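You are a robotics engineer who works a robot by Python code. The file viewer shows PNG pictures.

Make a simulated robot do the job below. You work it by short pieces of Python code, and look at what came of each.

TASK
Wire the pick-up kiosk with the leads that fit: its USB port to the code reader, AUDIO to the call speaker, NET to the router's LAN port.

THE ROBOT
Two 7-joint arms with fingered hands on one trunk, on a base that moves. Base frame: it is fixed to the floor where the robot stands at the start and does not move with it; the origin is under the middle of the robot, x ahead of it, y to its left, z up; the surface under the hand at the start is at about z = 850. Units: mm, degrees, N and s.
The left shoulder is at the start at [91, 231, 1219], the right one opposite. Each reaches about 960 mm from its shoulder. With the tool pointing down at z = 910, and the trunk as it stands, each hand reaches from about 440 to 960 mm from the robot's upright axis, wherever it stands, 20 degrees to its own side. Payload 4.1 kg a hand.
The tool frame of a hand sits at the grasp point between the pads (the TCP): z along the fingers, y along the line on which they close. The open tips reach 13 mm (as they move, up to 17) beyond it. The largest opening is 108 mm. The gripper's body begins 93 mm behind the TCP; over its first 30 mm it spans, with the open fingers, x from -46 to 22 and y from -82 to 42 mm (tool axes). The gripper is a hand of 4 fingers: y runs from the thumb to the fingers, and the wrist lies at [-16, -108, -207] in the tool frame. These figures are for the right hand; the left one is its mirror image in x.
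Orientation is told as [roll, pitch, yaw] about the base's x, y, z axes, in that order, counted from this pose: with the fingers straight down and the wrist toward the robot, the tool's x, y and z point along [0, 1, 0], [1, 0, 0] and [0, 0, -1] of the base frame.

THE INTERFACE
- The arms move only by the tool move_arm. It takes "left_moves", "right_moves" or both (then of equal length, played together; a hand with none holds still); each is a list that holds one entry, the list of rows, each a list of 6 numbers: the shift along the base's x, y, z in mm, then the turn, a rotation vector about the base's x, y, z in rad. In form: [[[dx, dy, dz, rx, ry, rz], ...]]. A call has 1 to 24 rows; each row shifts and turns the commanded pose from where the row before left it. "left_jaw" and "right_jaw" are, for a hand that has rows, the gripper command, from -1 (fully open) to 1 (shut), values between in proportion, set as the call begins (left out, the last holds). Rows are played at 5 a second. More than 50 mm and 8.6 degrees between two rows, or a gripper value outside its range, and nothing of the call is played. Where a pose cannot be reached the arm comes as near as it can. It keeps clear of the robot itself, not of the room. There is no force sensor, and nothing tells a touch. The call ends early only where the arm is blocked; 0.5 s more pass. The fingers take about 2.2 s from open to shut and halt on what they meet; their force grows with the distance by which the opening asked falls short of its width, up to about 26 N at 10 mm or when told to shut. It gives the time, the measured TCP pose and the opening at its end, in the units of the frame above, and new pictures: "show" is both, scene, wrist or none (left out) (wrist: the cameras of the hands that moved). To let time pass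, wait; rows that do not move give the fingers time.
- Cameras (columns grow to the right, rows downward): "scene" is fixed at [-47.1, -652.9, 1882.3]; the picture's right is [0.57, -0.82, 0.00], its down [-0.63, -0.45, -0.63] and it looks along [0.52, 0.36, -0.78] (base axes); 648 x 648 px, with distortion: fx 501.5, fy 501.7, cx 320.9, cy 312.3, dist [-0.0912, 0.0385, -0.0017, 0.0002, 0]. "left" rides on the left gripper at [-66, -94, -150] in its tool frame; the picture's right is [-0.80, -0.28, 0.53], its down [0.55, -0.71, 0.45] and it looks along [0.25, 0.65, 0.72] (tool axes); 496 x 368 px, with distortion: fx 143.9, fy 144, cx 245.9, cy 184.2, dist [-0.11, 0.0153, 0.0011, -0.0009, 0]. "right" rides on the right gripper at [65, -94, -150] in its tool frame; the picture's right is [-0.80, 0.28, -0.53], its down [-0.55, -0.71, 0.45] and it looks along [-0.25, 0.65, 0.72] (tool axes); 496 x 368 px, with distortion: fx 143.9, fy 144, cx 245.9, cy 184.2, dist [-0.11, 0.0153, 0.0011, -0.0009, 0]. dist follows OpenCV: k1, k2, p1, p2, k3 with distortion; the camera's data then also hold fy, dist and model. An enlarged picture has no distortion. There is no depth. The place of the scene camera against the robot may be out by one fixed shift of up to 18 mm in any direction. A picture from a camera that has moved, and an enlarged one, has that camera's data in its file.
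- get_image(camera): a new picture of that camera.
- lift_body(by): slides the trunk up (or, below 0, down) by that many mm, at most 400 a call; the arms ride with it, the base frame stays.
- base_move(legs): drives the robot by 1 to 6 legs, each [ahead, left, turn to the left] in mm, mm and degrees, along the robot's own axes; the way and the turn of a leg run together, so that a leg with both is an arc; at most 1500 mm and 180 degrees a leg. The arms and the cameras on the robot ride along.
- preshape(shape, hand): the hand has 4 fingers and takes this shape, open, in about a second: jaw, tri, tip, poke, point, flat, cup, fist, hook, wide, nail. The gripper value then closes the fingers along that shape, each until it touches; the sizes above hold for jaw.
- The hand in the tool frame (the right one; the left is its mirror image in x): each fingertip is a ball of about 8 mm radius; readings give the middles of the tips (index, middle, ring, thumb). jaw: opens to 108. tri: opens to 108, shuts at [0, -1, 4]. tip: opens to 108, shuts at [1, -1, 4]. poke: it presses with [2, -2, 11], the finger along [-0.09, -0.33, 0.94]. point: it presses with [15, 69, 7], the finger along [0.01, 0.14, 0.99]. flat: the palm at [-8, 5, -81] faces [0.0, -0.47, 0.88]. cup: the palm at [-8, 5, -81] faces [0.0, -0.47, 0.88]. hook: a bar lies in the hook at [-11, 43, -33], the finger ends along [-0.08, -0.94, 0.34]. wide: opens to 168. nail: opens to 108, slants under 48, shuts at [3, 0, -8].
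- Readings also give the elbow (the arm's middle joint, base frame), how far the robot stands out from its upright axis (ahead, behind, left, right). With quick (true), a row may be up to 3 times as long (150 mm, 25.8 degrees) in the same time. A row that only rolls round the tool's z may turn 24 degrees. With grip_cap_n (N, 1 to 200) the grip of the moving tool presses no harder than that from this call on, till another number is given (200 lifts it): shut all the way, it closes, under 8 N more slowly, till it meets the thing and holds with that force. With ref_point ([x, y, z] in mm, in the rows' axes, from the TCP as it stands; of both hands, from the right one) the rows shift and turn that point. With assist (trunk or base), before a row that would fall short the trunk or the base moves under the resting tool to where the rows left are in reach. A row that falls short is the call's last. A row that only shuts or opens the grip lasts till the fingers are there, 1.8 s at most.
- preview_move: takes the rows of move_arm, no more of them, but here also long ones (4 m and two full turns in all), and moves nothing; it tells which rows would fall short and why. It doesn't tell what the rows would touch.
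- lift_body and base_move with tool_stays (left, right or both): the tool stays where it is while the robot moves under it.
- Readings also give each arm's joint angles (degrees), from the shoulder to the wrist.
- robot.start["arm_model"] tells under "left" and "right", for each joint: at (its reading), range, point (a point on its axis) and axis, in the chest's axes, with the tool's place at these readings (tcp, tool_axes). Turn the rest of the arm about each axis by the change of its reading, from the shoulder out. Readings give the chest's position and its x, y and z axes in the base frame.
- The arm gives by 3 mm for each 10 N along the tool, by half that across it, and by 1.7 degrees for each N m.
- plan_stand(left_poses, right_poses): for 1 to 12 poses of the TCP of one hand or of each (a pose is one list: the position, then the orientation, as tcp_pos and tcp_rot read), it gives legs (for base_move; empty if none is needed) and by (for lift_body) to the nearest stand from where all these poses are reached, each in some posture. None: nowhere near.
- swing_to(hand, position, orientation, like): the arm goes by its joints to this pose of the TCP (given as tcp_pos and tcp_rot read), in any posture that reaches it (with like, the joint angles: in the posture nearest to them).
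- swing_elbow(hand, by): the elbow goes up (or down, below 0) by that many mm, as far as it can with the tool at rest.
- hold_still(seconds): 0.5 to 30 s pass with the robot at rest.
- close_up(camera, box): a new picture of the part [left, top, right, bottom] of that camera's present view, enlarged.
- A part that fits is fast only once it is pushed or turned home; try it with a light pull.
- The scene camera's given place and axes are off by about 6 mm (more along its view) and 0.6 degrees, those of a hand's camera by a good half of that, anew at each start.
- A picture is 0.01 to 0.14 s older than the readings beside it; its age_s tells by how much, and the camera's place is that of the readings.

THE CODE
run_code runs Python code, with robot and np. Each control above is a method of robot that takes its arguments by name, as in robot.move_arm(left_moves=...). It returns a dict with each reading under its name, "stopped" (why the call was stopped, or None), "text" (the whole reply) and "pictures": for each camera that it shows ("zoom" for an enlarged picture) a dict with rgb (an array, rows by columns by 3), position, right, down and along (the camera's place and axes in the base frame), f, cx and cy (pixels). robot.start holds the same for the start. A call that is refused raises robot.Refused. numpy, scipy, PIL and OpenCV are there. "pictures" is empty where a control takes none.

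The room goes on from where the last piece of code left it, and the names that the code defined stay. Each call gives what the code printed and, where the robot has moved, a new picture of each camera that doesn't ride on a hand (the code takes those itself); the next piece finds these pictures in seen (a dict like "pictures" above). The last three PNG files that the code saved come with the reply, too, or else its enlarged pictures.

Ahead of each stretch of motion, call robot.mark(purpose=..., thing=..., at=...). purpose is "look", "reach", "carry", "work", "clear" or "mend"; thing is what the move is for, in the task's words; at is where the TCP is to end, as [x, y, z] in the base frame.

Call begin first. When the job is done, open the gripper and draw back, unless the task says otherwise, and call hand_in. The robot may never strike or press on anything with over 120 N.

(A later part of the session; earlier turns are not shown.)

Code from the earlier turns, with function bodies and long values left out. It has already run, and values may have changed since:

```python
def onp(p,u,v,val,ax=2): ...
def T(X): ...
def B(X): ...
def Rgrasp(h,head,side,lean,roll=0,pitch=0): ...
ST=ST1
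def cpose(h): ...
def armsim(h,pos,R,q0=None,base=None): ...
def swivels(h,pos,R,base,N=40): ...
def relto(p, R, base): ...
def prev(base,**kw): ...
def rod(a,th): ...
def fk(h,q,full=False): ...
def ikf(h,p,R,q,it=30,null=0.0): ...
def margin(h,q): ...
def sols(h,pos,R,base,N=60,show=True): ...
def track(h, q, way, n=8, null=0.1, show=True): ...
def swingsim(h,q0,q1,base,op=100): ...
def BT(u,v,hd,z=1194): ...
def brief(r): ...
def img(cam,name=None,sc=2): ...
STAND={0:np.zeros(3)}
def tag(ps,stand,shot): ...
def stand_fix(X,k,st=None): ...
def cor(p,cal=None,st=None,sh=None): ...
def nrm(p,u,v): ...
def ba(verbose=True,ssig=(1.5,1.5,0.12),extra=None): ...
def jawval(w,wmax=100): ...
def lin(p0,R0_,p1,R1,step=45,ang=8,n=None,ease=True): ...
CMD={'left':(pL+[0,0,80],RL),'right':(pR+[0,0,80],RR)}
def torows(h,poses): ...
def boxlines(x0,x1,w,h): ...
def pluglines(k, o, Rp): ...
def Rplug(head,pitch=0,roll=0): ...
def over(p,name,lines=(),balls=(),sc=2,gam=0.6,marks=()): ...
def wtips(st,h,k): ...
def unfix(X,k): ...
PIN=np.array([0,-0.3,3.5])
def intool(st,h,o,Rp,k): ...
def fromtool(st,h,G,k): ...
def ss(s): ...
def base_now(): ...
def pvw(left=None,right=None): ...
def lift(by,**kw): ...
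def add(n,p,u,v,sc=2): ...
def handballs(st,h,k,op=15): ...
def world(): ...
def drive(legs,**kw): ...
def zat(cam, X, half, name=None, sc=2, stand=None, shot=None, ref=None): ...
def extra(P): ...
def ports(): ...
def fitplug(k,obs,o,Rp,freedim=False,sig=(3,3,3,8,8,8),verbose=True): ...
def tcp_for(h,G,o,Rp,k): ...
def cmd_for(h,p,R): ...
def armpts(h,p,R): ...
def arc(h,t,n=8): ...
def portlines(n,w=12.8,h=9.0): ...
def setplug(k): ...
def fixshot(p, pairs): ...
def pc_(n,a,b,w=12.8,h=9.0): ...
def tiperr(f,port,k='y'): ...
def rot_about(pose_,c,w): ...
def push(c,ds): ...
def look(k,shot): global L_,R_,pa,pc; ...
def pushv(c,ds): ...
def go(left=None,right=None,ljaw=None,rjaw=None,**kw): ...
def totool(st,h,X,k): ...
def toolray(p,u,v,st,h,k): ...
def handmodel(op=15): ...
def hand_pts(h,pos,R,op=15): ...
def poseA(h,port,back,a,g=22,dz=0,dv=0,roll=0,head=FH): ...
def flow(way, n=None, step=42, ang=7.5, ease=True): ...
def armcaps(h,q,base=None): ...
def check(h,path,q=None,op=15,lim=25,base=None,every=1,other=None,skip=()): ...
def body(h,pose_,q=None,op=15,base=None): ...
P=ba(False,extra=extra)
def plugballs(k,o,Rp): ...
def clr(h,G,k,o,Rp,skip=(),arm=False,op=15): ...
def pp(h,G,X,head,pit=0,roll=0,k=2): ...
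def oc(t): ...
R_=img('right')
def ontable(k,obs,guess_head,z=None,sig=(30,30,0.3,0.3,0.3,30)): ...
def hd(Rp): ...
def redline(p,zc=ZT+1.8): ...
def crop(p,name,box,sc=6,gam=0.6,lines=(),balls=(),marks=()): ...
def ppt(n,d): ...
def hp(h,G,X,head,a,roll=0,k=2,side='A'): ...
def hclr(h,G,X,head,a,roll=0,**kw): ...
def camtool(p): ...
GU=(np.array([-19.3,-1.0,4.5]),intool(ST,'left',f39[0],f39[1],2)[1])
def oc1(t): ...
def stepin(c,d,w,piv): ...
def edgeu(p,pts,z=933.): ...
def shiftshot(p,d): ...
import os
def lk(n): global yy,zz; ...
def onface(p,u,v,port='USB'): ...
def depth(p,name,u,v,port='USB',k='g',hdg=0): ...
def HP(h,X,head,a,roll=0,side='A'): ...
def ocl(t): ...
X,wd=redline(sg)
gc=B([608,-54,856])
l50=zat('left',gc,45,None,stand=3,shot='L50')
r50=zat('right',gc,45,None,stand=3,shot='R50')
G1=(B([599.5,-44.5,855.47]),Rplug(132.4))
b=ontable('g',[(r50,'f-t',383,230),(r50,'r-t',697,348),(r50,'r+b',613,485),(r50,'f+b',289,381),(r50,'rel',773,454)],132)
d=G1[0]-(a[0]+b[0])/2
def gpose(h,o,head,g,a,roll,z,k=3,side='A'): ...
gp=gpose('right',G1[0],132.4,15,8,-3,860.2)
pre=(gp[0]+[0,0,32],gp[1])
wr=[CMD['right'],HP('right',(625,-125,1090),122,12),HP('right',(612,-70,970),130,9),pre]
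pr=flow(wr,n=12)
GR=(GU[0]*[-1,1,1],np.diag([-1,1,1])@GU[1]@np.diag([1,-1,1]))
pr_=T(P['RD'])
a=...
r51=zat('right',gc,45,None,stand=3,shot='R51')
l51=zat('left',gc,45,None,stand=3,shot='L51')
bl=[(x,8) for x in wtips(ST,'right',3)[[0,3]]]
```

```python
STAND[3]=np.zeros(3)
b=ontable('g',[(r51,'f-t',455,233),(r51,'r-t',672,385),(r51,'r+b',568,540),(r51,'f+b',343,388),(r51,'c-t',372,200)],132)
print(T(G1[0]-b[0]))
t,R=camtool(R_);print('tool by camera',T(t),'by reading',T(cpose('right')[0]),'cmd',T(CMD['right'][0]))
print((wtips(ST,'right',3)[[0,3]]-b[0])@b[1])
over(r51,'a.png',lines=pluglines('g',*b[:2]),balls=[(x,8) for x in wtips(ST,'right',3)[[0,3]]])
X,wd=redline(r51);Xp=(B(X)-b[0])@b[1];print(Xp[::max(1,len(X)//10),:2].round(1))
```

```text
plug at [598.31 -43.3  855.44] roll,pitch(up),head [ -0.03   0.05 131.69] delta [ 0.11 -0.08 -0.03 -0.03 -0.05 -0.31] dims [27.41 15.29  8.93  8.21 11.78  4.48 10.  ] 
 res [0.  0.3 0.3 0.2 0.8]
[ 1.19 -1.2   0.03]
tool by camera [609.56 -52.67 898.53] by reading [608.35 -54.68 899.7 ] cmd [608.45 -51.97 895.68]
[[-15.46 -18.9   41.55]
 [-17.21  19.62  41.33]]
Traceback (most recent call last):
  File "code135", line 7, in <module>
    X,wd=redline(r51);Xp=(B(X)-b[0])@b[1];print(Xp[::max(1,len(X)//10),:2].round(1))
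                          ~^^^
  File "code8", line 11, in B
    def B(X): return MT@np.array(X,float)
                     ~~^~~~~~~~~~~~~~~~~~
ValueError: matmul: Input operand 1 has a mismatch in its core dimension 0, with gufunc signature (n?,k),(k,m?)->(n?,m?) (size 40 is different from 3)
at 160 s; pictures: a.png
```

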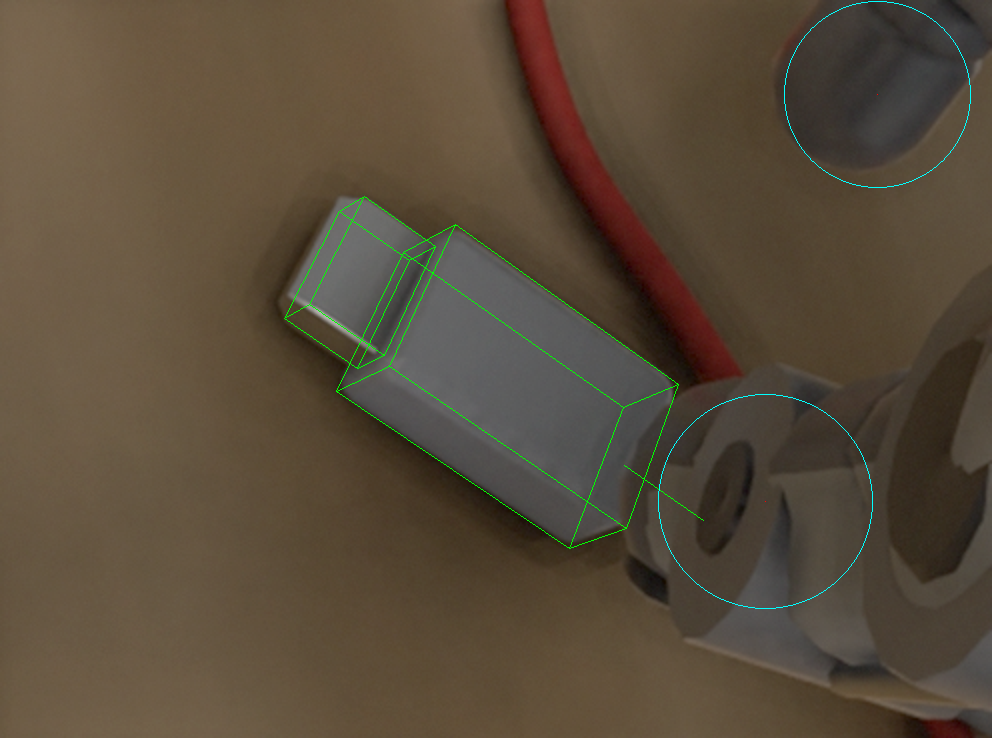

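```python
g1=b
c=CMD['right'];d=g1[1]@[0,1.0,0]
go(right=[(c[0]+d+[0,0,-18],c[1]),(c[0]+d+[0,0,-31],c[1]),(c[0]+d+[0,0,-36],c[1])])
print((wtips(ST,'right',3)[[0,3]]-g1[0])@g1[1])
look(3,'52');t,R=camtool(R_);print('tool by camera',T(t))
r52=zat('right',gc,45,None,stand=3,shot='R52')
over(r52,'a.png',lines=pluglines('g',*g1[:2]),balls=[(x,8) for x in wtips(ST,'right',3)[[0,3]]])
```

```text
err right [ 0.07 -2.22  4.42] [-0.09  0.3  -0.1 ]
t=161.4 stopped=None base=[23.6, -117.5, -7.1] chestz=1333.7
 left: T=[ 703.08  106.66 1139.7 ] rot=[10.2, 0.0, 73.4] w=26.3 tip q=[105.0, 42.1, -108.3, 94.5, 96.4, -97.6, 143.2] el=[ 481.  226. 1482.] tips=[0.7, 20.4, 3.9],[1.1, -21.8, 2.5]
 right: T=[607.77 -54.86 864.1 ] rot=[-7.9, -2.7, 35.1] w=22.1 tip q=[77.0, 25.9, -118.3, 100.3, 9.4, -46.6, 97.8] el=[ 501. -401. 1265.] tips=[0.0, 18.8, 3.6],[-0.8, -19.2, 3.2]
 >> ["right joints allow a turn about the tool's z of: [120.0, -250.0]"]
[[-15.21 -18.33   5.99]
 [-16.35  19.64   4.73]]
tool by camera [609.25 -53.09 863.4 ]
at 161 s; pictures: scene, a.png
```

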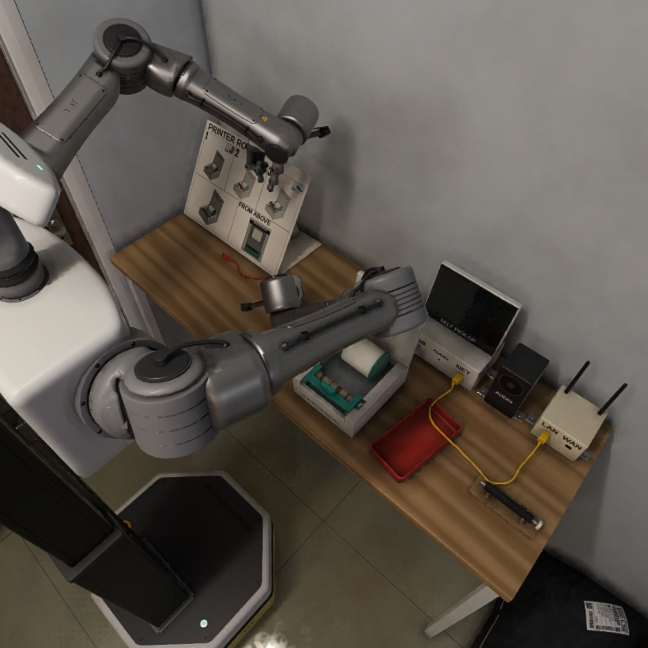

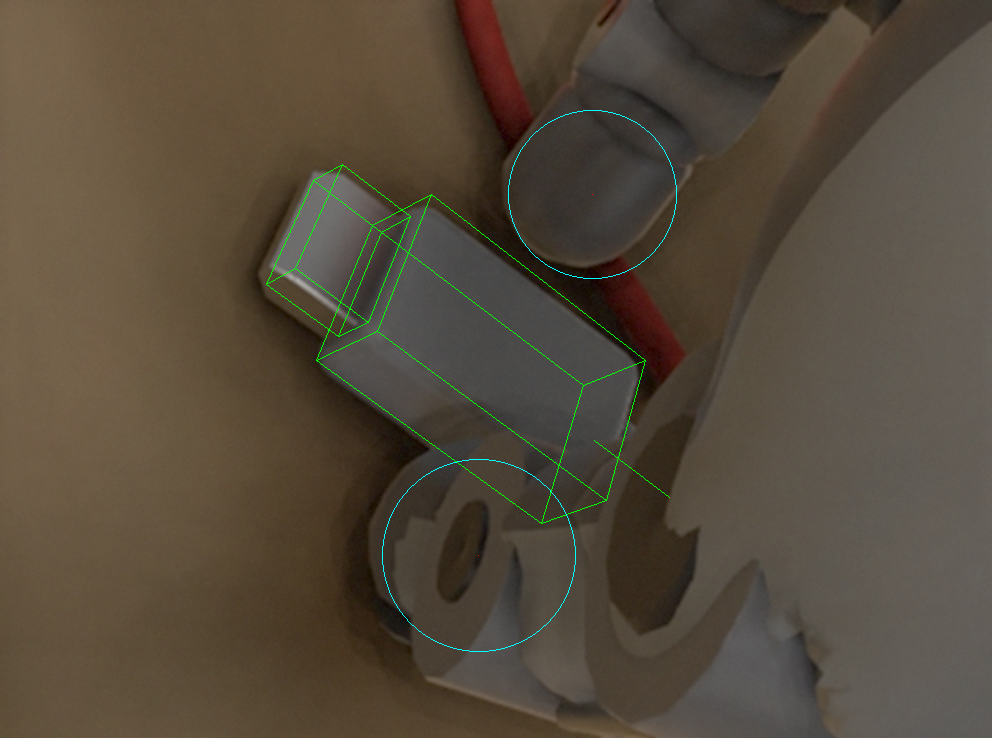

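```python
c=CMD['right']
go(right=[(c[0]+[0,0,-1.0],c[1]),(c[0]+[0,0,-1.6],c[1])],rjaw=1,grip_cap_n=200)
print((wtips(ST,'right',3)[[0,3]]-g1[0])@g1[1])
look(3,'53');t,R=camtool(R_);print('tool by camera',T(t))
r53=zat('right',gc,45,None,stand=3,shot='R53')
over(r53,'a.png',lines=pluglines('g',*g1[:2]),balls=[(x,8) for x in wtips(ST,'right',3)[[0,3]]])
over(R_,'b.png')
```

```text
err right [-1.65 -2.94  5.72] [-0.16  0.75 -0.19]
t=162.3 stopped=None base=[23.6, -117.5, -7.0] chestz=1334.7
 left: T=[ 702.84  106.93 1139.7 ] rot=[10.2, 0.0, 73.4] w=26.3 tip q=[104.9, 42.0, -108.3, 94.3, 96.4, -97.5, 143.1] el=[ 478.  229. 1483.] tips=[0.7, 20.4, 3.9],[1.1, -21.8, 2.5]
 right: T=[606.04 -55.58 863.8 ] rot=[-7.7, -2.3, 35.0] w=8.6 tip q=[77.1, 26.0, -118.3, 100.3, 9.8, -46.3, 97.6] el=[ 500. -403. 1265.] tips=[1.3, 12.6, 5.0],[-0.8, -18.1, 2.9]
 >> ["right joints allow a turn about the tool's z of: [120.0, -250.0]"]
[[-13.58 -10.4    3.75]
 [-15.65  20.35   4.89]]
tool by camera [608.8  -55.86 864.26]
at 162 s; pictures: scene, a.png, b.png
```

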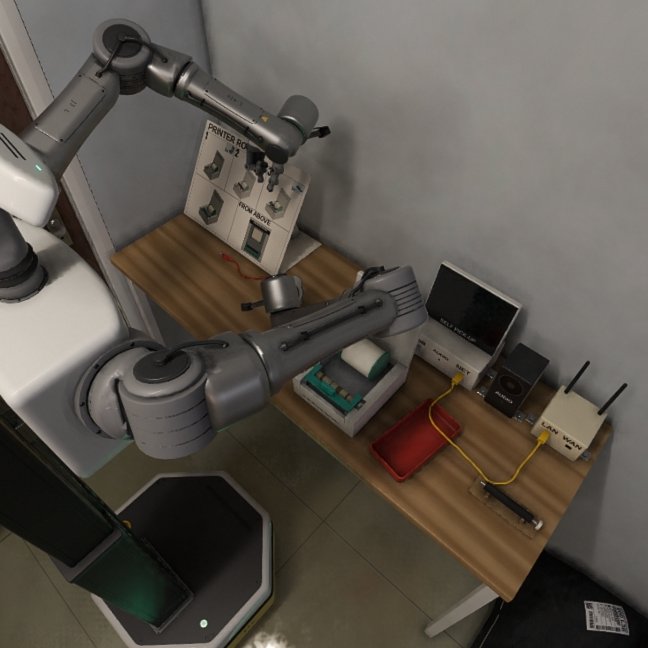

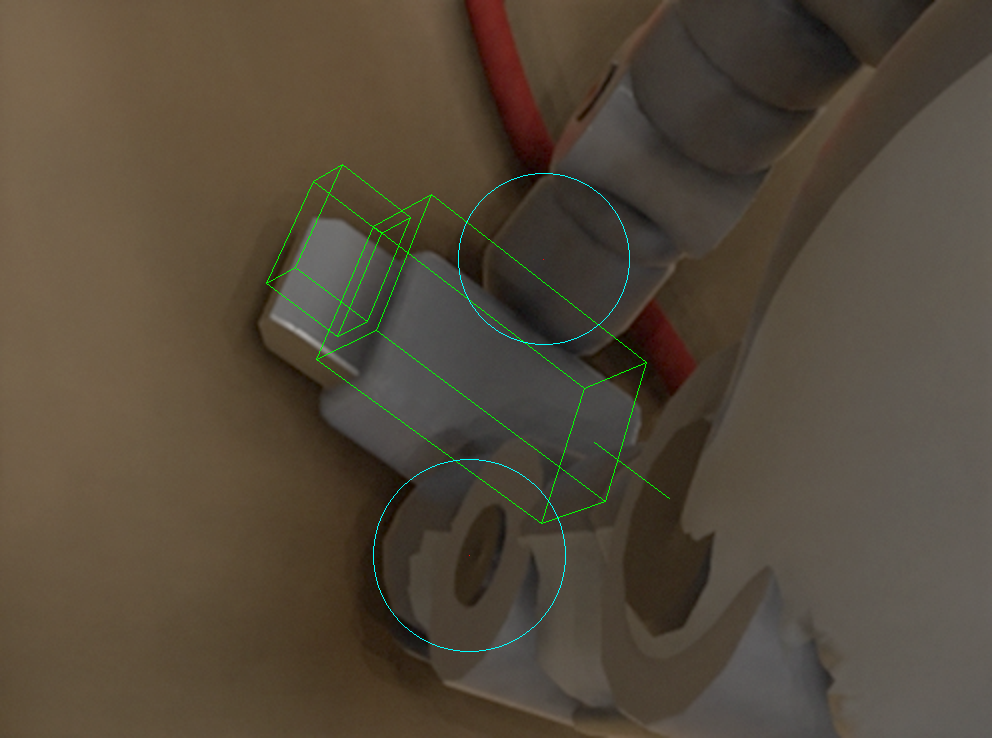

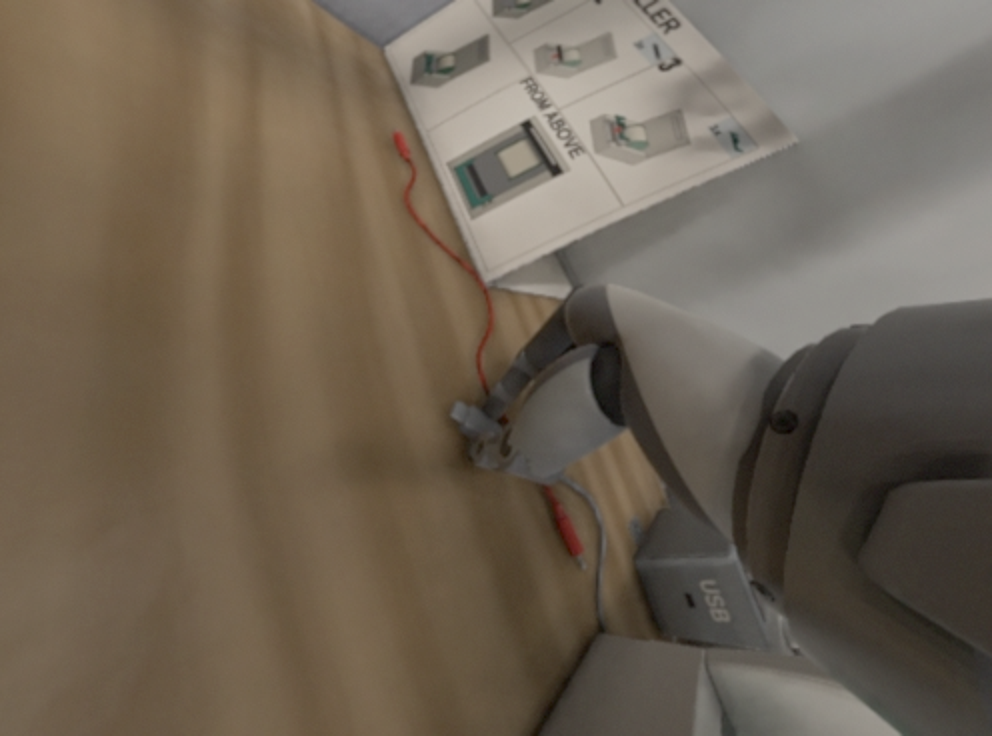

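```python
rd53=zat('right',P['RD'],40,None,stand=3,shot='R53')
over(rd53,'c.png',lines=portlines('RD',13.5,5.8))
f53=fitplug('g',[(r53,'f-t',425,253),(r53,'r-t',640,408),(r53,'f+b',322,410),(r53,'c-t',343,222),(r53,'b+t',357,374)],g1[0],g1[1],sig=(5,5,.4,3,2,5))
GR=intool(ST,'right',f53[0],f53[1],3)
t,R=camtool(R_);GRc=(R.T@(f53[0]-t),R.T@f53[1]);print(GR[0],GRc[0]);print(GR[1])
GR=((GR[0]+GRc[0])/2,GR[1])
hdp=180;rear=np.array([646.0,-87.5]);fr=rear+27.4*np.array([np.cos(np.radians(hdp)),np.sin(np.radians(hdp))])
offR=B([0.3,-2.0,3.8])
def ocr(t): return (t[0]-offR,t[1])
c=CMD['right']
w=[c,(c[0]+[0,0,9],c[1]),ocr(pp('right',GR,(606,-62,868),152,-2,0,k=3)),ocr(pp('right',GR,(fr[0]-1,fr[1],866),hdp,-5,0,k=3))]
pr=flow(w,n=9);pvw(right=pr);check('right',pr,every=2,op=15,lim=40)
```

```text
plug at [595.94 -47.53 855.34] roll,pitch(up),head [ -0.98  -0.34 132.76] delta [-1.58  4.58 -0.09 -0.95  0.38  1.07] dims [27.41 15.29  8.93  8.21 11.78  4.48 10.  ] 
 res [0.2 0.1 0.1 0.9 0.6]
[13.76 -2.42  6.58] [15.86 -4.26  6.69]
[[ 0.99 -0.01 -0.13]
 [-0.01 -1.    0.02]
 [-0.13 -0.02 -0.99]]
right_moves max step 10.2 6.6
every row is in reach
0 [608. -53. 868.] q [  72.   28. -112.  100.   11.  -47.   88.] e 0.0 ['table:th=6']
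2 [615. -59. 873.] q [  69.   31. -107.  100.   14.  -39.   71.] e 0.0 ['table:th=10']
4 [622. -68. 873.] q [  69.   33. -106.   98.   20.  -29.   54.] e 0.0 ['table:th=11']
6 [627. -76. 873.] q [  71.   34. -108.   96.   29.  -19.   37.] e 0.0 ['table:th=10', 'lid:wrist=35']
8 [630. -82. 872.] q [  75.   34. -111.   95.   40.  -12.   21.] e 0.0 ['table:th=10', 'lid:wrist=14']
at 162 s; pictures: scene, c.png
```

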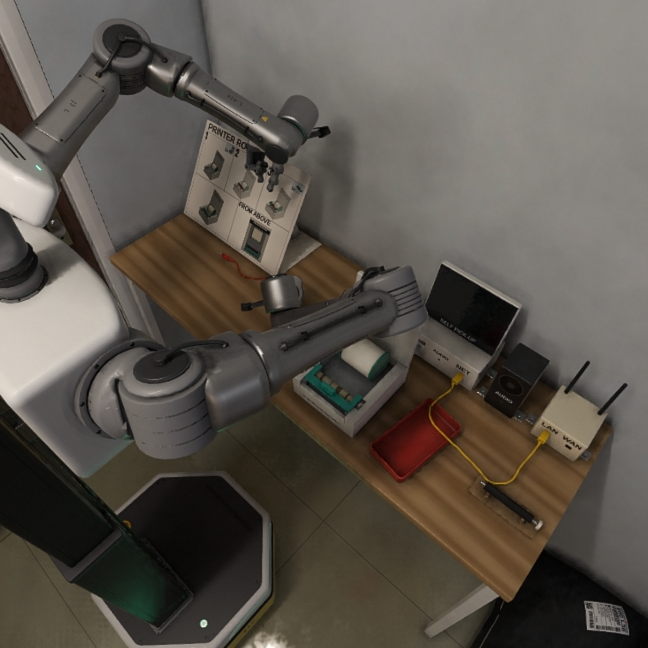

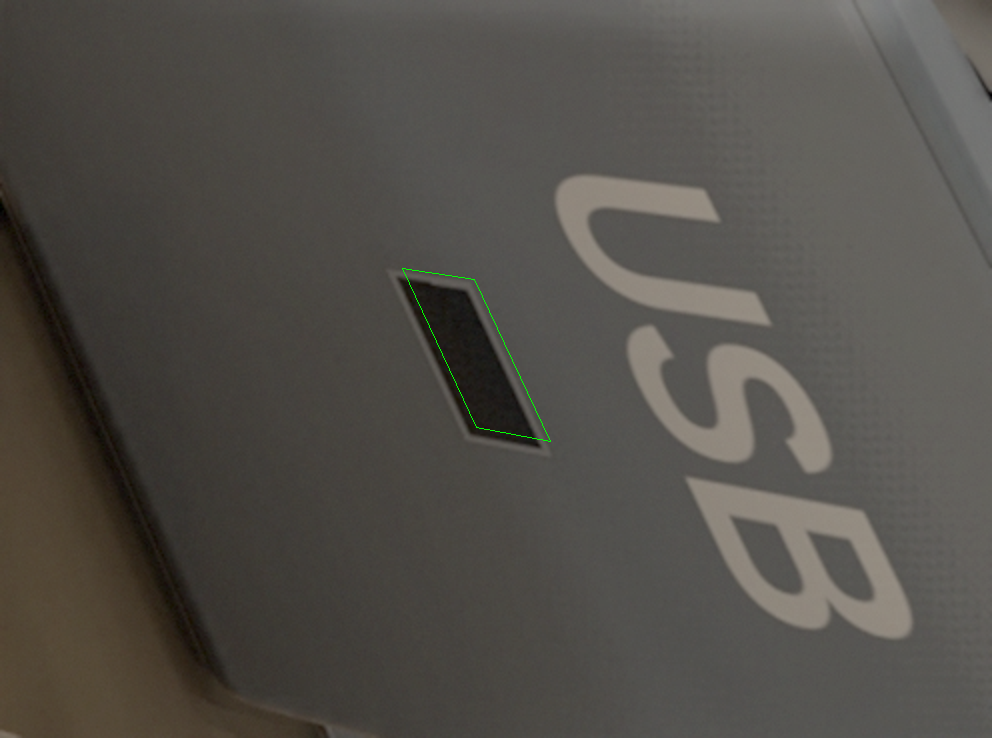

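```python
X,wd=redline(r51);print(X[np.argsort(X[:,1])][::4,:2].round(1).tolist())
hdp=177;rear=np.array([637.0,-60.5]);fr=rear+27.4*np.array([np.cos(np.radians(hdp)),np.sin(np.radians(hdp))])
w=[c,(c[0]+[0,0,9],c[1]),ocr(pp('right',GR,(601,-52,868),152,-2,0,k=3)),ocr(pp('right',GR,(fr[0],fr[1],864),hdp,-6,0,k=3))]
pr=flow(w,n=8);pvw(right=pr);check('right',pr,every=2,op=15,lim=50)
```

```text
[[626.4, -27.6], [626.3, -26.5], [626.5, -25.7], [626.4, -24.6], [626.4, -23.3], [626.7, -22.0], [626.8, -21.4], [626.6, -19.8], [626.7, -19.2], [627.0, -18.4]]
right_moves max step 10.5 6.9
every row is in reach
0 [608. -53. 869.] q [  72.   28. -112.  100.   11.  -47.   88.] e 0.0 ['table:th=6']
2 [612. -53. 873.] q [  70.   30. -107.   99.   15.  -39.   70.] e 0.0 ['table:th=10']
4 [617. -54. 873.] q [  70.   31. -106.   98.   20.  -29.   52.] e 0.0 ['table:th=11']
6 [621. -55. 871.] q [  71.   32. -108.   96.   27.  -20.   37.] e 0.0 ['table:th=9']
7 [622. -55. 870.] q [  72.   31. -108.   95.   31.  -17.   30.] e 0.0 ['table:th=8', 'lid:wrist=44']
at 162 s; pictures: scene
```

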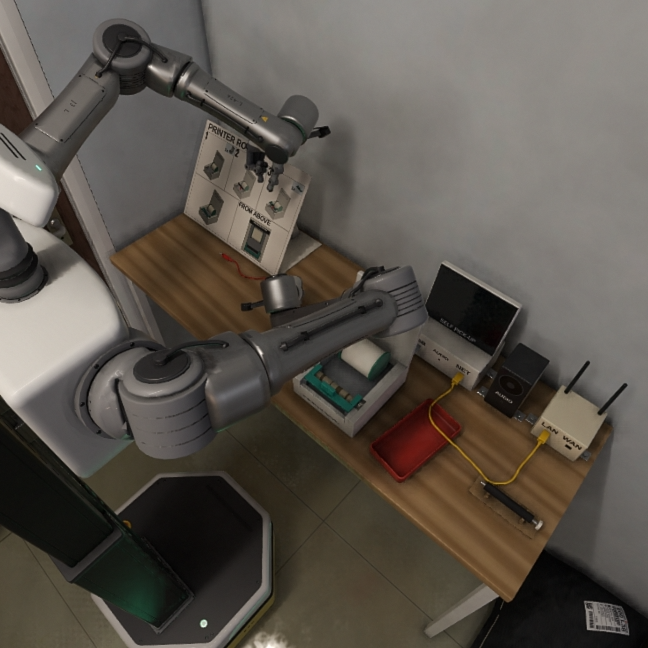

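```python
robot.mark(purpose='carry',thing='USB lead plug, propped on the red cord for a deeper grip',at=[float(x) for x in pr[-1][0]])
go(right=pr)
look(3,'54');t,R=camtool(R_);print('tool by camera',T(t))
o_,R__=fromtool(ST,'right',GR,3);print(T(o_),hd(R__))
r54=zat('right',o_+R__@[-16,0,0],45,None,stand=3,shot='R54')
over(r54,'a.png',lines=pluglines('g',o_,R__),balls=[(x,8) for x in wtips(ST,'right',3)[[0,3]]])
l54=zat('left',o_+R__@[-25,0,0],60,None,stand=3,shot='L54')
over(l54,'b.png',lines=pluglines('g',o_,R__))
over(R_,'c.png')
```

```text
err right [ 1.77 -2.08  0.94] [-0.16  0.1  -0.07]
t=165.0 stopped=None base=[23.6, -117.5, -7.1] chestz=1332.0
 left: T=[ 703.25  108.5  1139.  ] rot=[10.2, 0.0, 73.4] w=26.3 tip q=[105.2, 42.2, -108.2, 94.7, 96.6, -97.7, 143.2] el=[ 479.  227. 1479.] tips=[0.7, 20.4, 3.9],[1.1, -21.8, 2.5]
 right: T=[624.14 -56.82 871.1 ] rot=[-13.3, -1.2, 79.3] w=10.1 tip q=[80.3, 29.4, -121.1, 89.1, -4.3, -7.0, 73.9] el=[ 502. -420. 1292.] tips=[1.6, 9.9, 5.1],[-0.3, -15.9, 3.1]
 >> ["right joints allow a turn about the tool's z of: [170.0, -200.0]"]
tool by camera [623.85 -57.31 870.7 ]
[611.09 -59.16 861.17] 176.9473975768157
at 166 s; pictures: scene, a.png, b.png, c.png
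```

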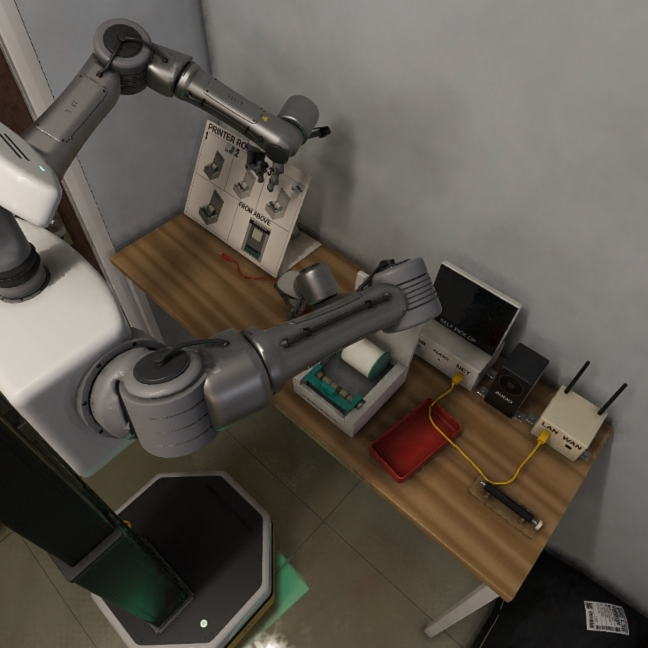

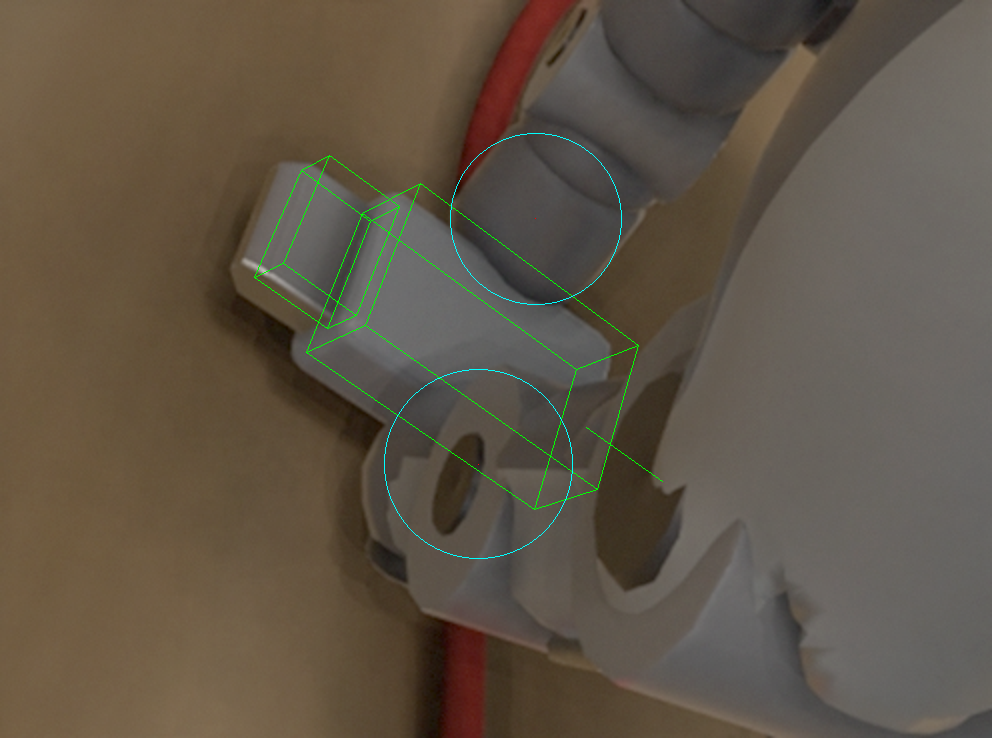

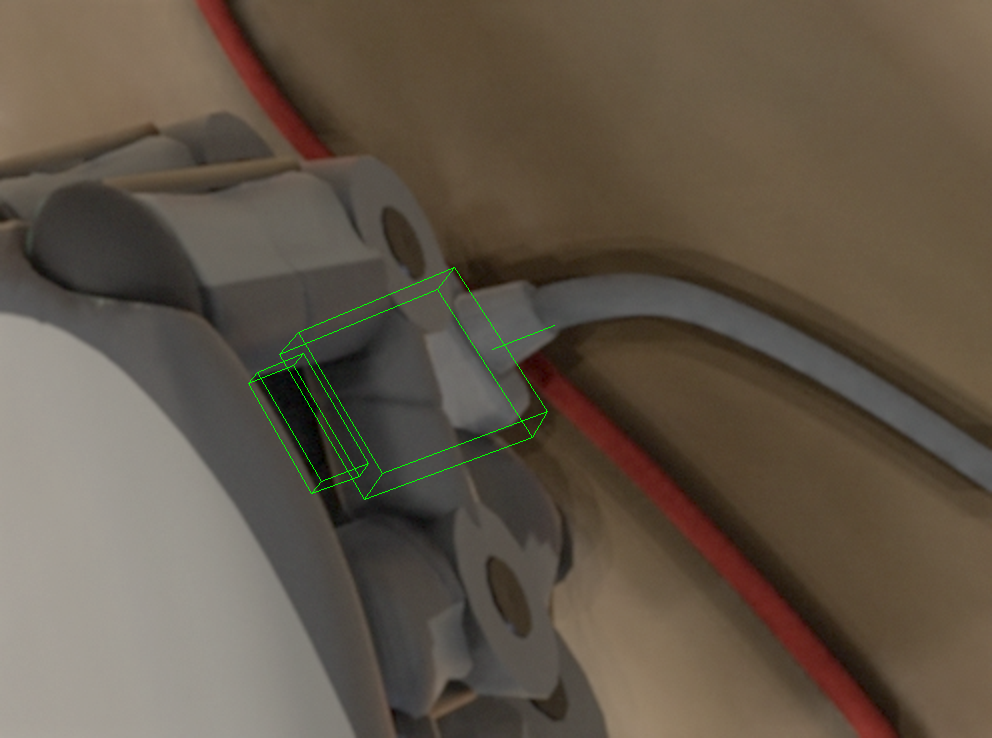

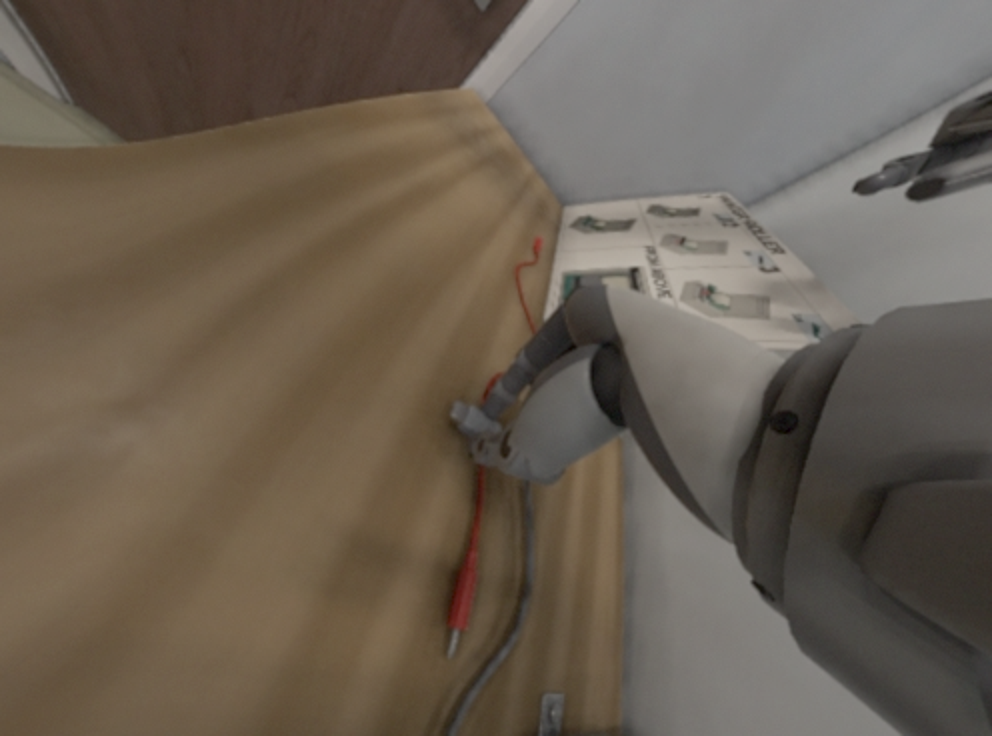

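```python
f54=fitplug('g',[(r54,'f-t',398,194),(r54,'r-t',610,350),(r54,'f+b',293,358),(r54,'c-t',302,163),(r54,'b+t',331,316)],o_,R__,sig=(4,4,1.5,5,5,5))
f54l=fitplug('g',[(l54,'r+t',517,423),(l54,'rel',541,310)],f54[0],f54[1],sig=(4,4,.3,.3,.3,.3))
for p,f in ((r54,f54),(l54,f54l)):
    q=cor(p)
    pts=[(530,20),(487,110),(463,640),(461,720)] if p is r54 else [(212,0),(308,148),(545,375),(650,478),(760,600),(875,730)]
    X=np.array([onp(q,u/2,v/2,852.8) for u,v in pts]);print(((X-f[0])@Rplug(hd(f[1])))[:,:2].round(1).tolist())
print((wtips(ST,'right',3)[[0,3]]-f54[0])@f54[1],T(wtips(ST,'right',3)[[0,3]]))
```

```text
plug at [609.39 -60.55 860.38] roll,pitch(up),head [  2.21  -7.01 177.24] delta [ 1.7   1.47 -0.62  2.01  1.08  0.27] dims [27.41 15.29  8.93  8.21 11.78  4.48 10.  ] 
 res [0.4 0.1 0.2 0.3 0.4]
plug at [610.72 -58.18 860.45] roll,pitch(up),head [  2.19  -6.98 177.52] delta [-1.22 -2.43  0.01 -0.06 -0.01  0.27] dims [27.41 15.29  8.93  8.21 11.78  4.48 10.  ] 
 res [0.7 1. ]
[[-15.1, -45.5], [-13.8, -31.9], [-31.3, 17.4], [-33.7, 23.7]]
[[-16.7, -41.3], [-16.8, -22.4], [-28.5, 7.1], [-32.8, 18.8], [-36.0, 31.4], [-38.9, 43.8]]
[[-14.88 -14.29   4.36]
 [-16.15  11.62   5.07]] [[624.37 -46.81 865.98]
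 [624.18 -72.69 867.82]]
at 166 s; pictures: none, as the robot has not moved
```

```python
lw=zat('left',B([670,-200,853]),190,'a.png',stand=3,shot='L54')
rw=zat('right',B([670,-230,860]),70,'b.png',stand=3,shot='R54')
```

```text
at 166 s; pictures: a.png, b.png
```

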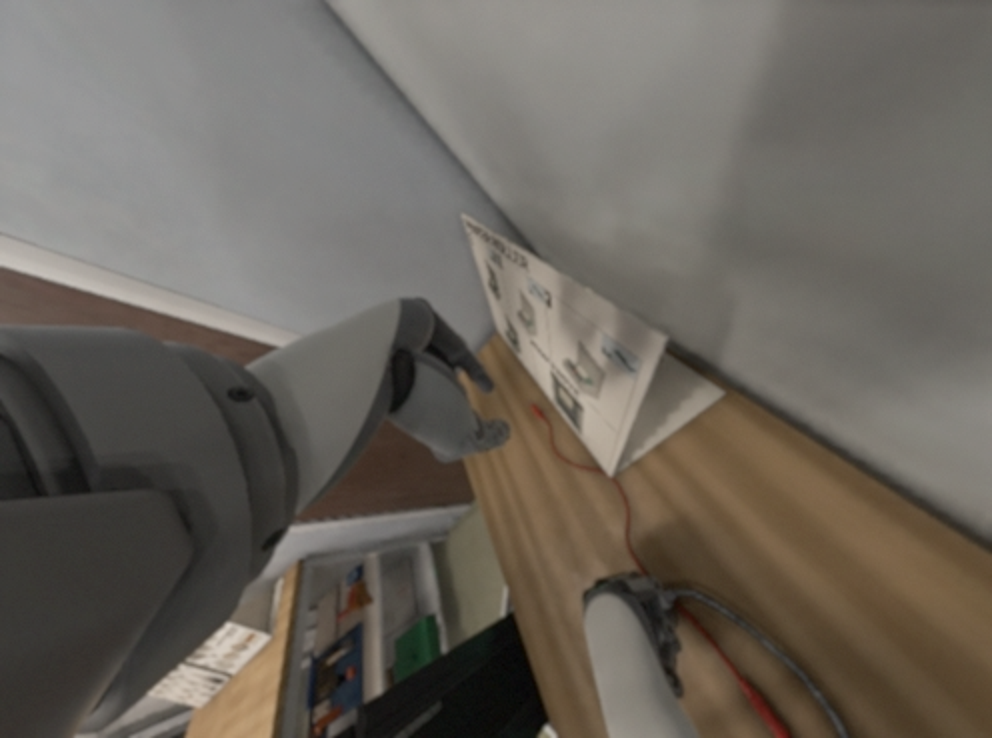

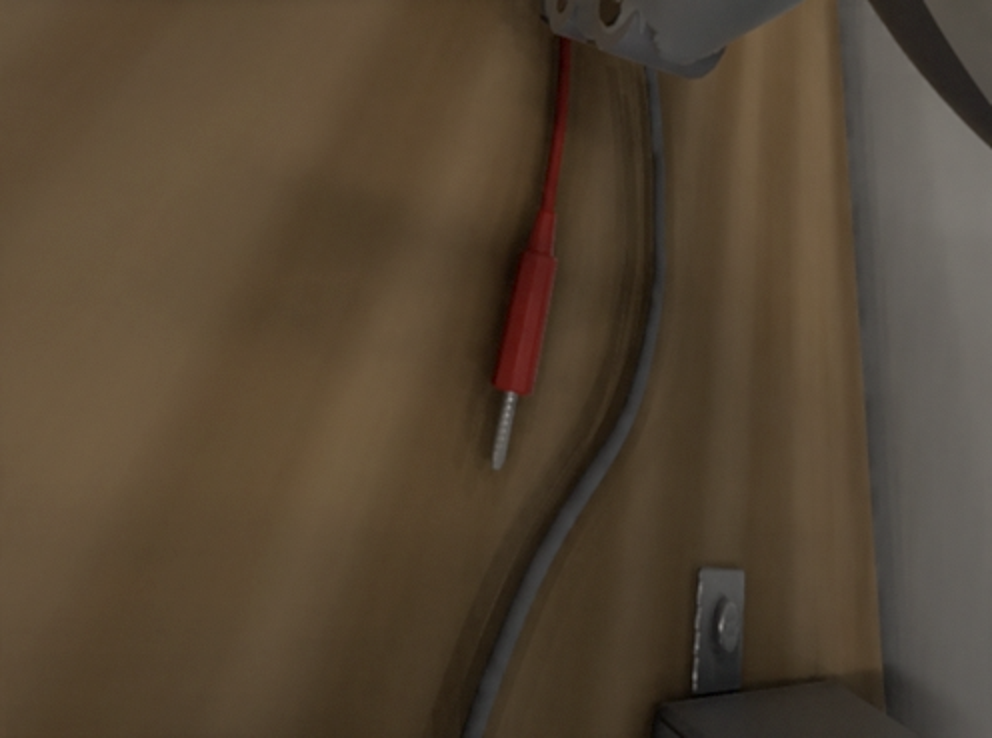

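```python
c=CMD['right'];ax=Rplug(177.2)[:,0]
p1=(c[0]-ax*6.4+[0,0,-1.2],c[1]);p2=(c[0]-ax*6.4+[0,0,-3.8],c[1])
go(right=[p1,p2])
print(T(wtips(ST,'right',3)[[0,3]]))
go(right=[p2],rjaw=jawval(21,108))
look(3,'55');t,R=camtool(R_);print('tool by camera',T(t))
o_,R__=f54[0]-ax*6.4+[0,0,-4.5],f54[1]
r55=zat('right',o_+R__@[-16,0,0],45,None,stand=3,shot='R55')
over(r55,'a.png',lines=pluglines('g',o_,R__),balls=[(x,8) for x in wtips(ST,'right',3)[[0,3]]])
l55=zat('left',o_+R__@[-25,0,0],60,None,stand=3,shot='L55')
over(l55,'b.png',lines=pluglines('g',o_,R__))
```

```text
err right [ 0.38 -3.05 -0.06] [-0.16  0.1  -0.07]
t=166.4 stopped=None base=[23.6, -117.5, -7.1] chestz=1332.0
 left: T=[ 703.15  108.48 1139.  ] rot=[10.2, 0.0, 73.4] w=26.3 tip q=[105.2, 42.2, -108.2, 94.7, 96.6, -97.7, 143.2] el=[ 479.  227. 1479.] tips=[0.7, 20.4, 3.9],[1.1, -21.8, 2.5]
 right: T=[629.14 -58.11 866.3 ] rot=[-13.3, -1.2, 79.3] w=10.1 tip q=[79.6, 29.0, -120.8, 87.3, -4.1, -5.8, 73.3] el=[ 501. -419. 1285.] tips=[1.6, 9.9, 5.1],[-0.3, -15.9, 3.1]
 >> ["right joints allow a turn about the tool's z of: [170.0, -210.0]"]
[[629.37 -48.09 861.18]
 [629.18 -73.97 863.02]]
 err right [ 0.28 -3.07 -0.26] [-0.16  0.1  -0.07]
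t=168.0 stopped=None base=[23.6, -117.5, -7.1] chestz=1332.0
 left: T=[ 703.25  108.5  1139.  ] rot=[10.2, 0.0, 73.4] w=26.3 tip q=[105.2, 42.2, -108.2, 94.7, 96.6, -97.7, 143.2] el=[ 479.  227. 1479.] tips=[0.7, 20.4, 3.9],[1.1, -21.8, 2.5]
 right: T=[629.04 -58.12 866.1 ] rot=[-13.3, -1.2, 79.3] w=20.7 tip q=[79.6, 29.0, -120.8, 87.2, -4.1, -5.8, 73.3] el=[ 501. -417. 1285.] tips=[0.2, 17.9, 5.0],[-0.5, -20.5, 2.9]
 >> ["right joints allow a turn about the tool's z of: [170.0, -210.0]"]
tool by camera [629.44 -57.01 865.92]
at 168 s; pictures: scene, a.png, b.png
```

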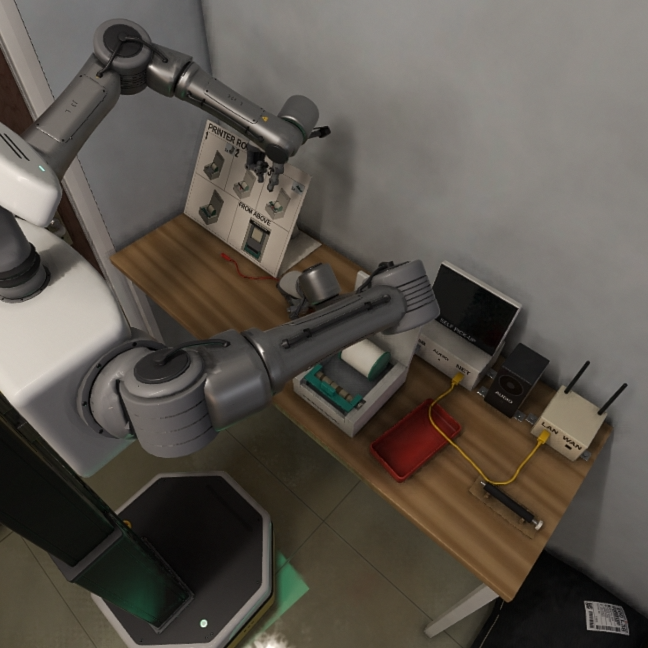

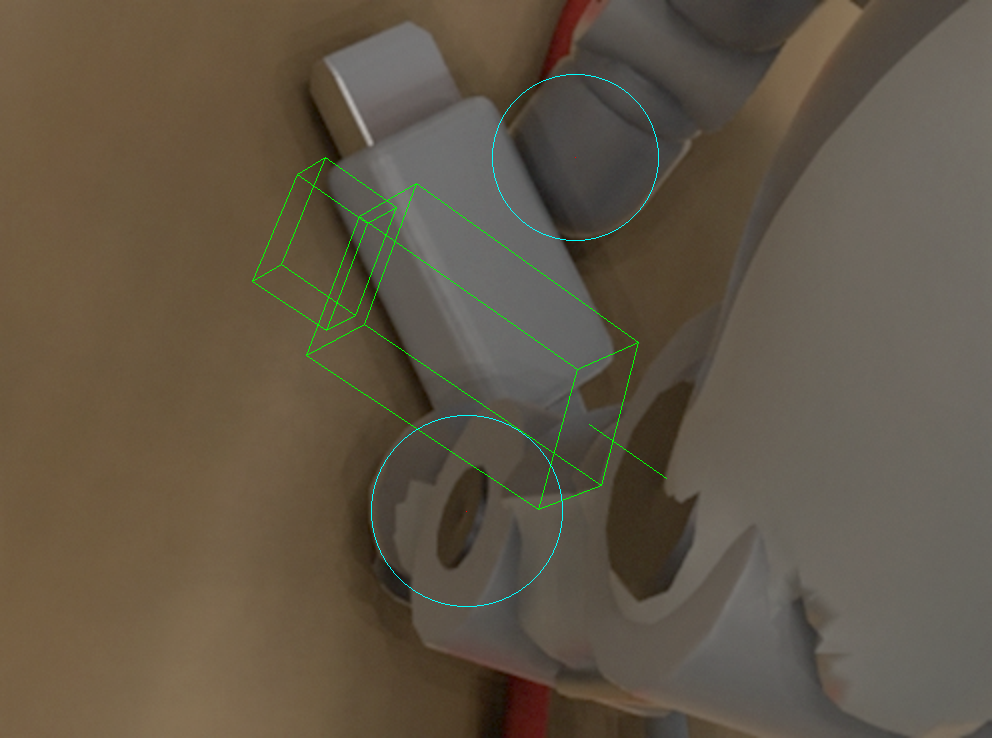

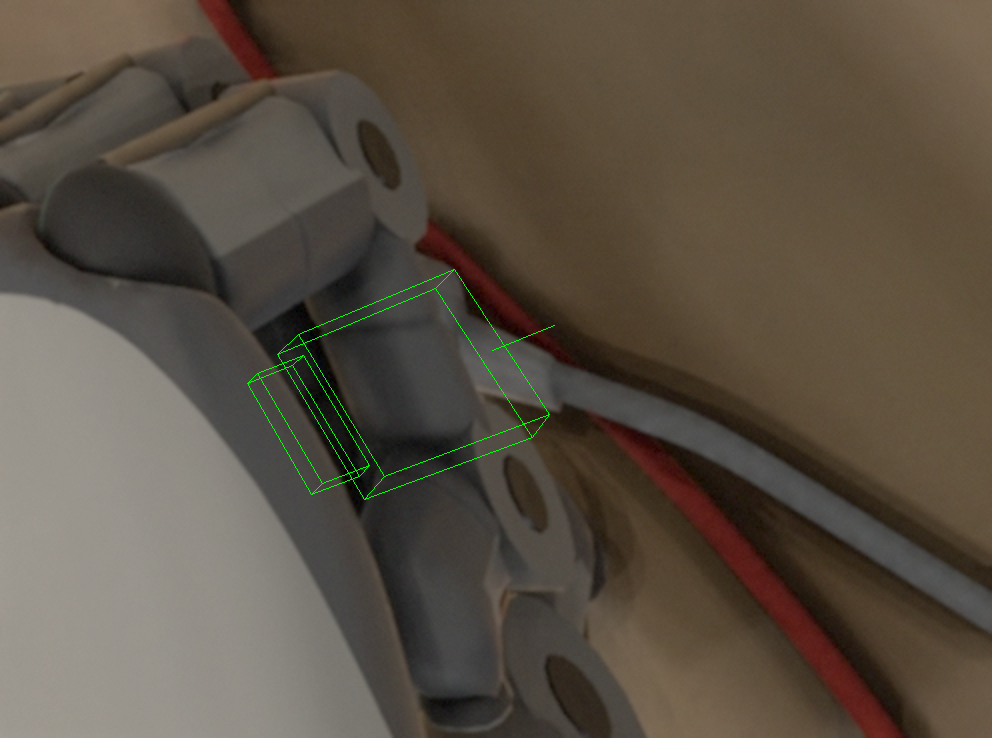

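```python
ob=[(r55,'f-t',485,97),(r55,'r-t',612,358),(r55,'f+b',329,172),(r55,'c-t',428,32),(r55,'b+t',371,146),(r55,'f+t',379,150)]
f55=fitplug('g',ob,B([615,-45,856]),Rplug(140),sig=(10,10,1,8,8,15))
f55b=fitplug('g',ob+[(l55,'rel',555,385)],f55[0],f55[1],sig=(10,10,1,8,8,15))
over(r55,'a.png',lines=pluglines('g',*f55[:2]),balls=[(x,8) for x in wtips(ST,'right',3)[[0,3]]])
over(l55,'b.png',lines=pluglines('g',*f55[:2]))
def cab(p,pts,z=852.8): q=cor(p);return np.array([T(onp(q,u/2,v/2,z))[:2] for u,v in pts]).round(1).tolist()
print(cab(l55,[(212,0),(262,72),(432,238),(530,335),(630,440),(720,530),(800,630),(880,730)]))
print(cab(l54,[(212,0),(308,148),(545,375),(650,478),(760,600),(875,730)]))
print(cab(r55,[(575,15),(555,65),(528,700),(525,730)]))
print(T(wtips(ST,'right',3)[[0,3]]),(wtips(ST,'right',3)[[0,3]]-f55[0])@f55[1])
```

```text
plug at [615.53 -46.06 855.92] roll,pitch(up),head [ -5.17  -4.73 141.64] delta [-1.09  0.47 -0.08 -5.24  4.65  1.85] dims [27.41 15.29  8.93  8.21 11.78  4.48 10.  ] 
 res [0.3 0.1 0.3 0.5 0.3 0.2]
plug at [616.84 -44.73 854.1 ] roll,pitch(up),head [ -5.87  -3.62 142.07] delta [-0.04 -1.68 -1.99 -0.73 -1.14  0.31] dims [27.41 15.29  8.93  8.21 11.78  4.48 10.  ] 
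 res [0.5 0.5 0.4 0.3 0.5 0.2 0.6]
[[636.5, -19.3], [636.4, -28.7], [643.3, -51.5], [646.8, -63.5], [649.6, -75.5], [652.4, -85.2], [653.1, -94.9], [653.8, -104.0]]
[[629.2, -17.6], [628.5, -36.6], [638.8, -66.5], [642.7, -78.4], [645.3, -91.1], [647.7, -103.6]]
[[632.9, -17.6], [632.2, -24.9], [649.4, -85.0], [649.9, -87.5]]
[[631.1  -40.21 861.56]
 [628.95 -78.59 862.96]] [[ -9.01 -14.63   3.61]
 [-31.18  16.71   6.02]]
at 168 s; pictures: a.png, b.png
```

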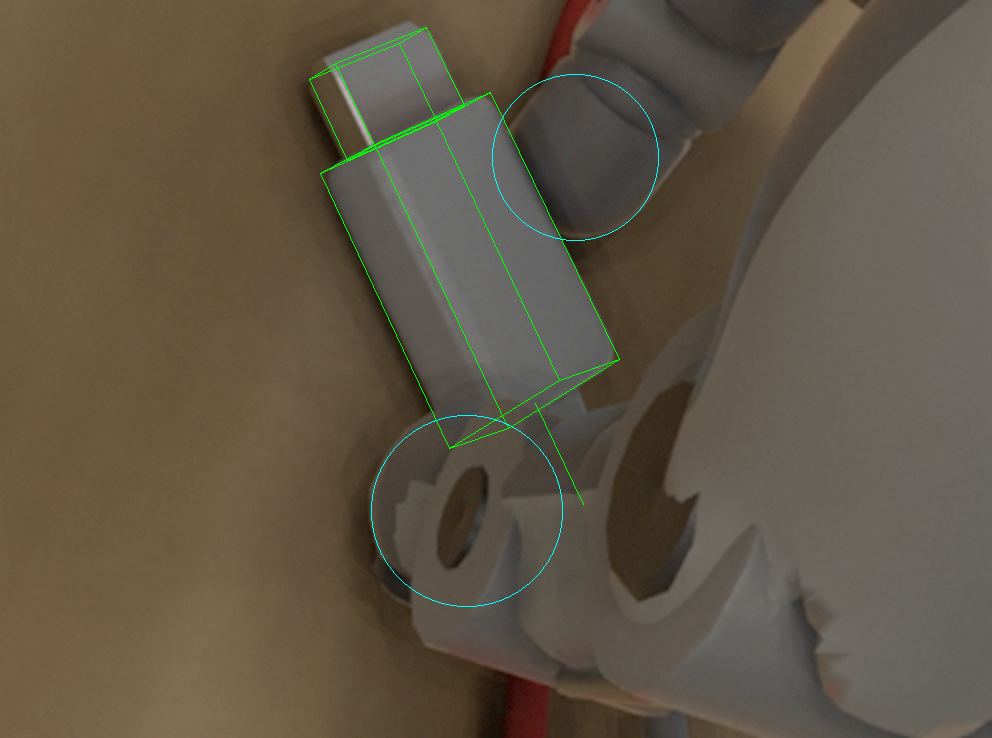

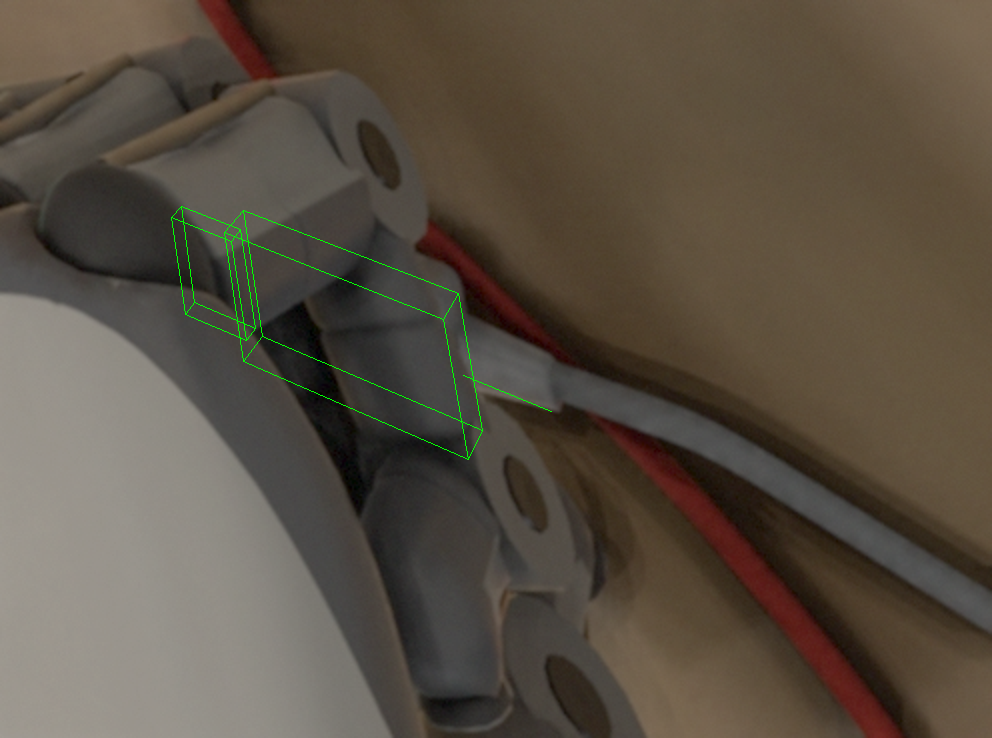

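```python
crop(l55,'a.png',(360,180,660,480),sc=8,gam=0.5);os.remove('_t.png')
s55=zat('scene',B([625,-55,856]),60,'b.png')
```

```text
at 168 s; pictures: a.png, b.png
```

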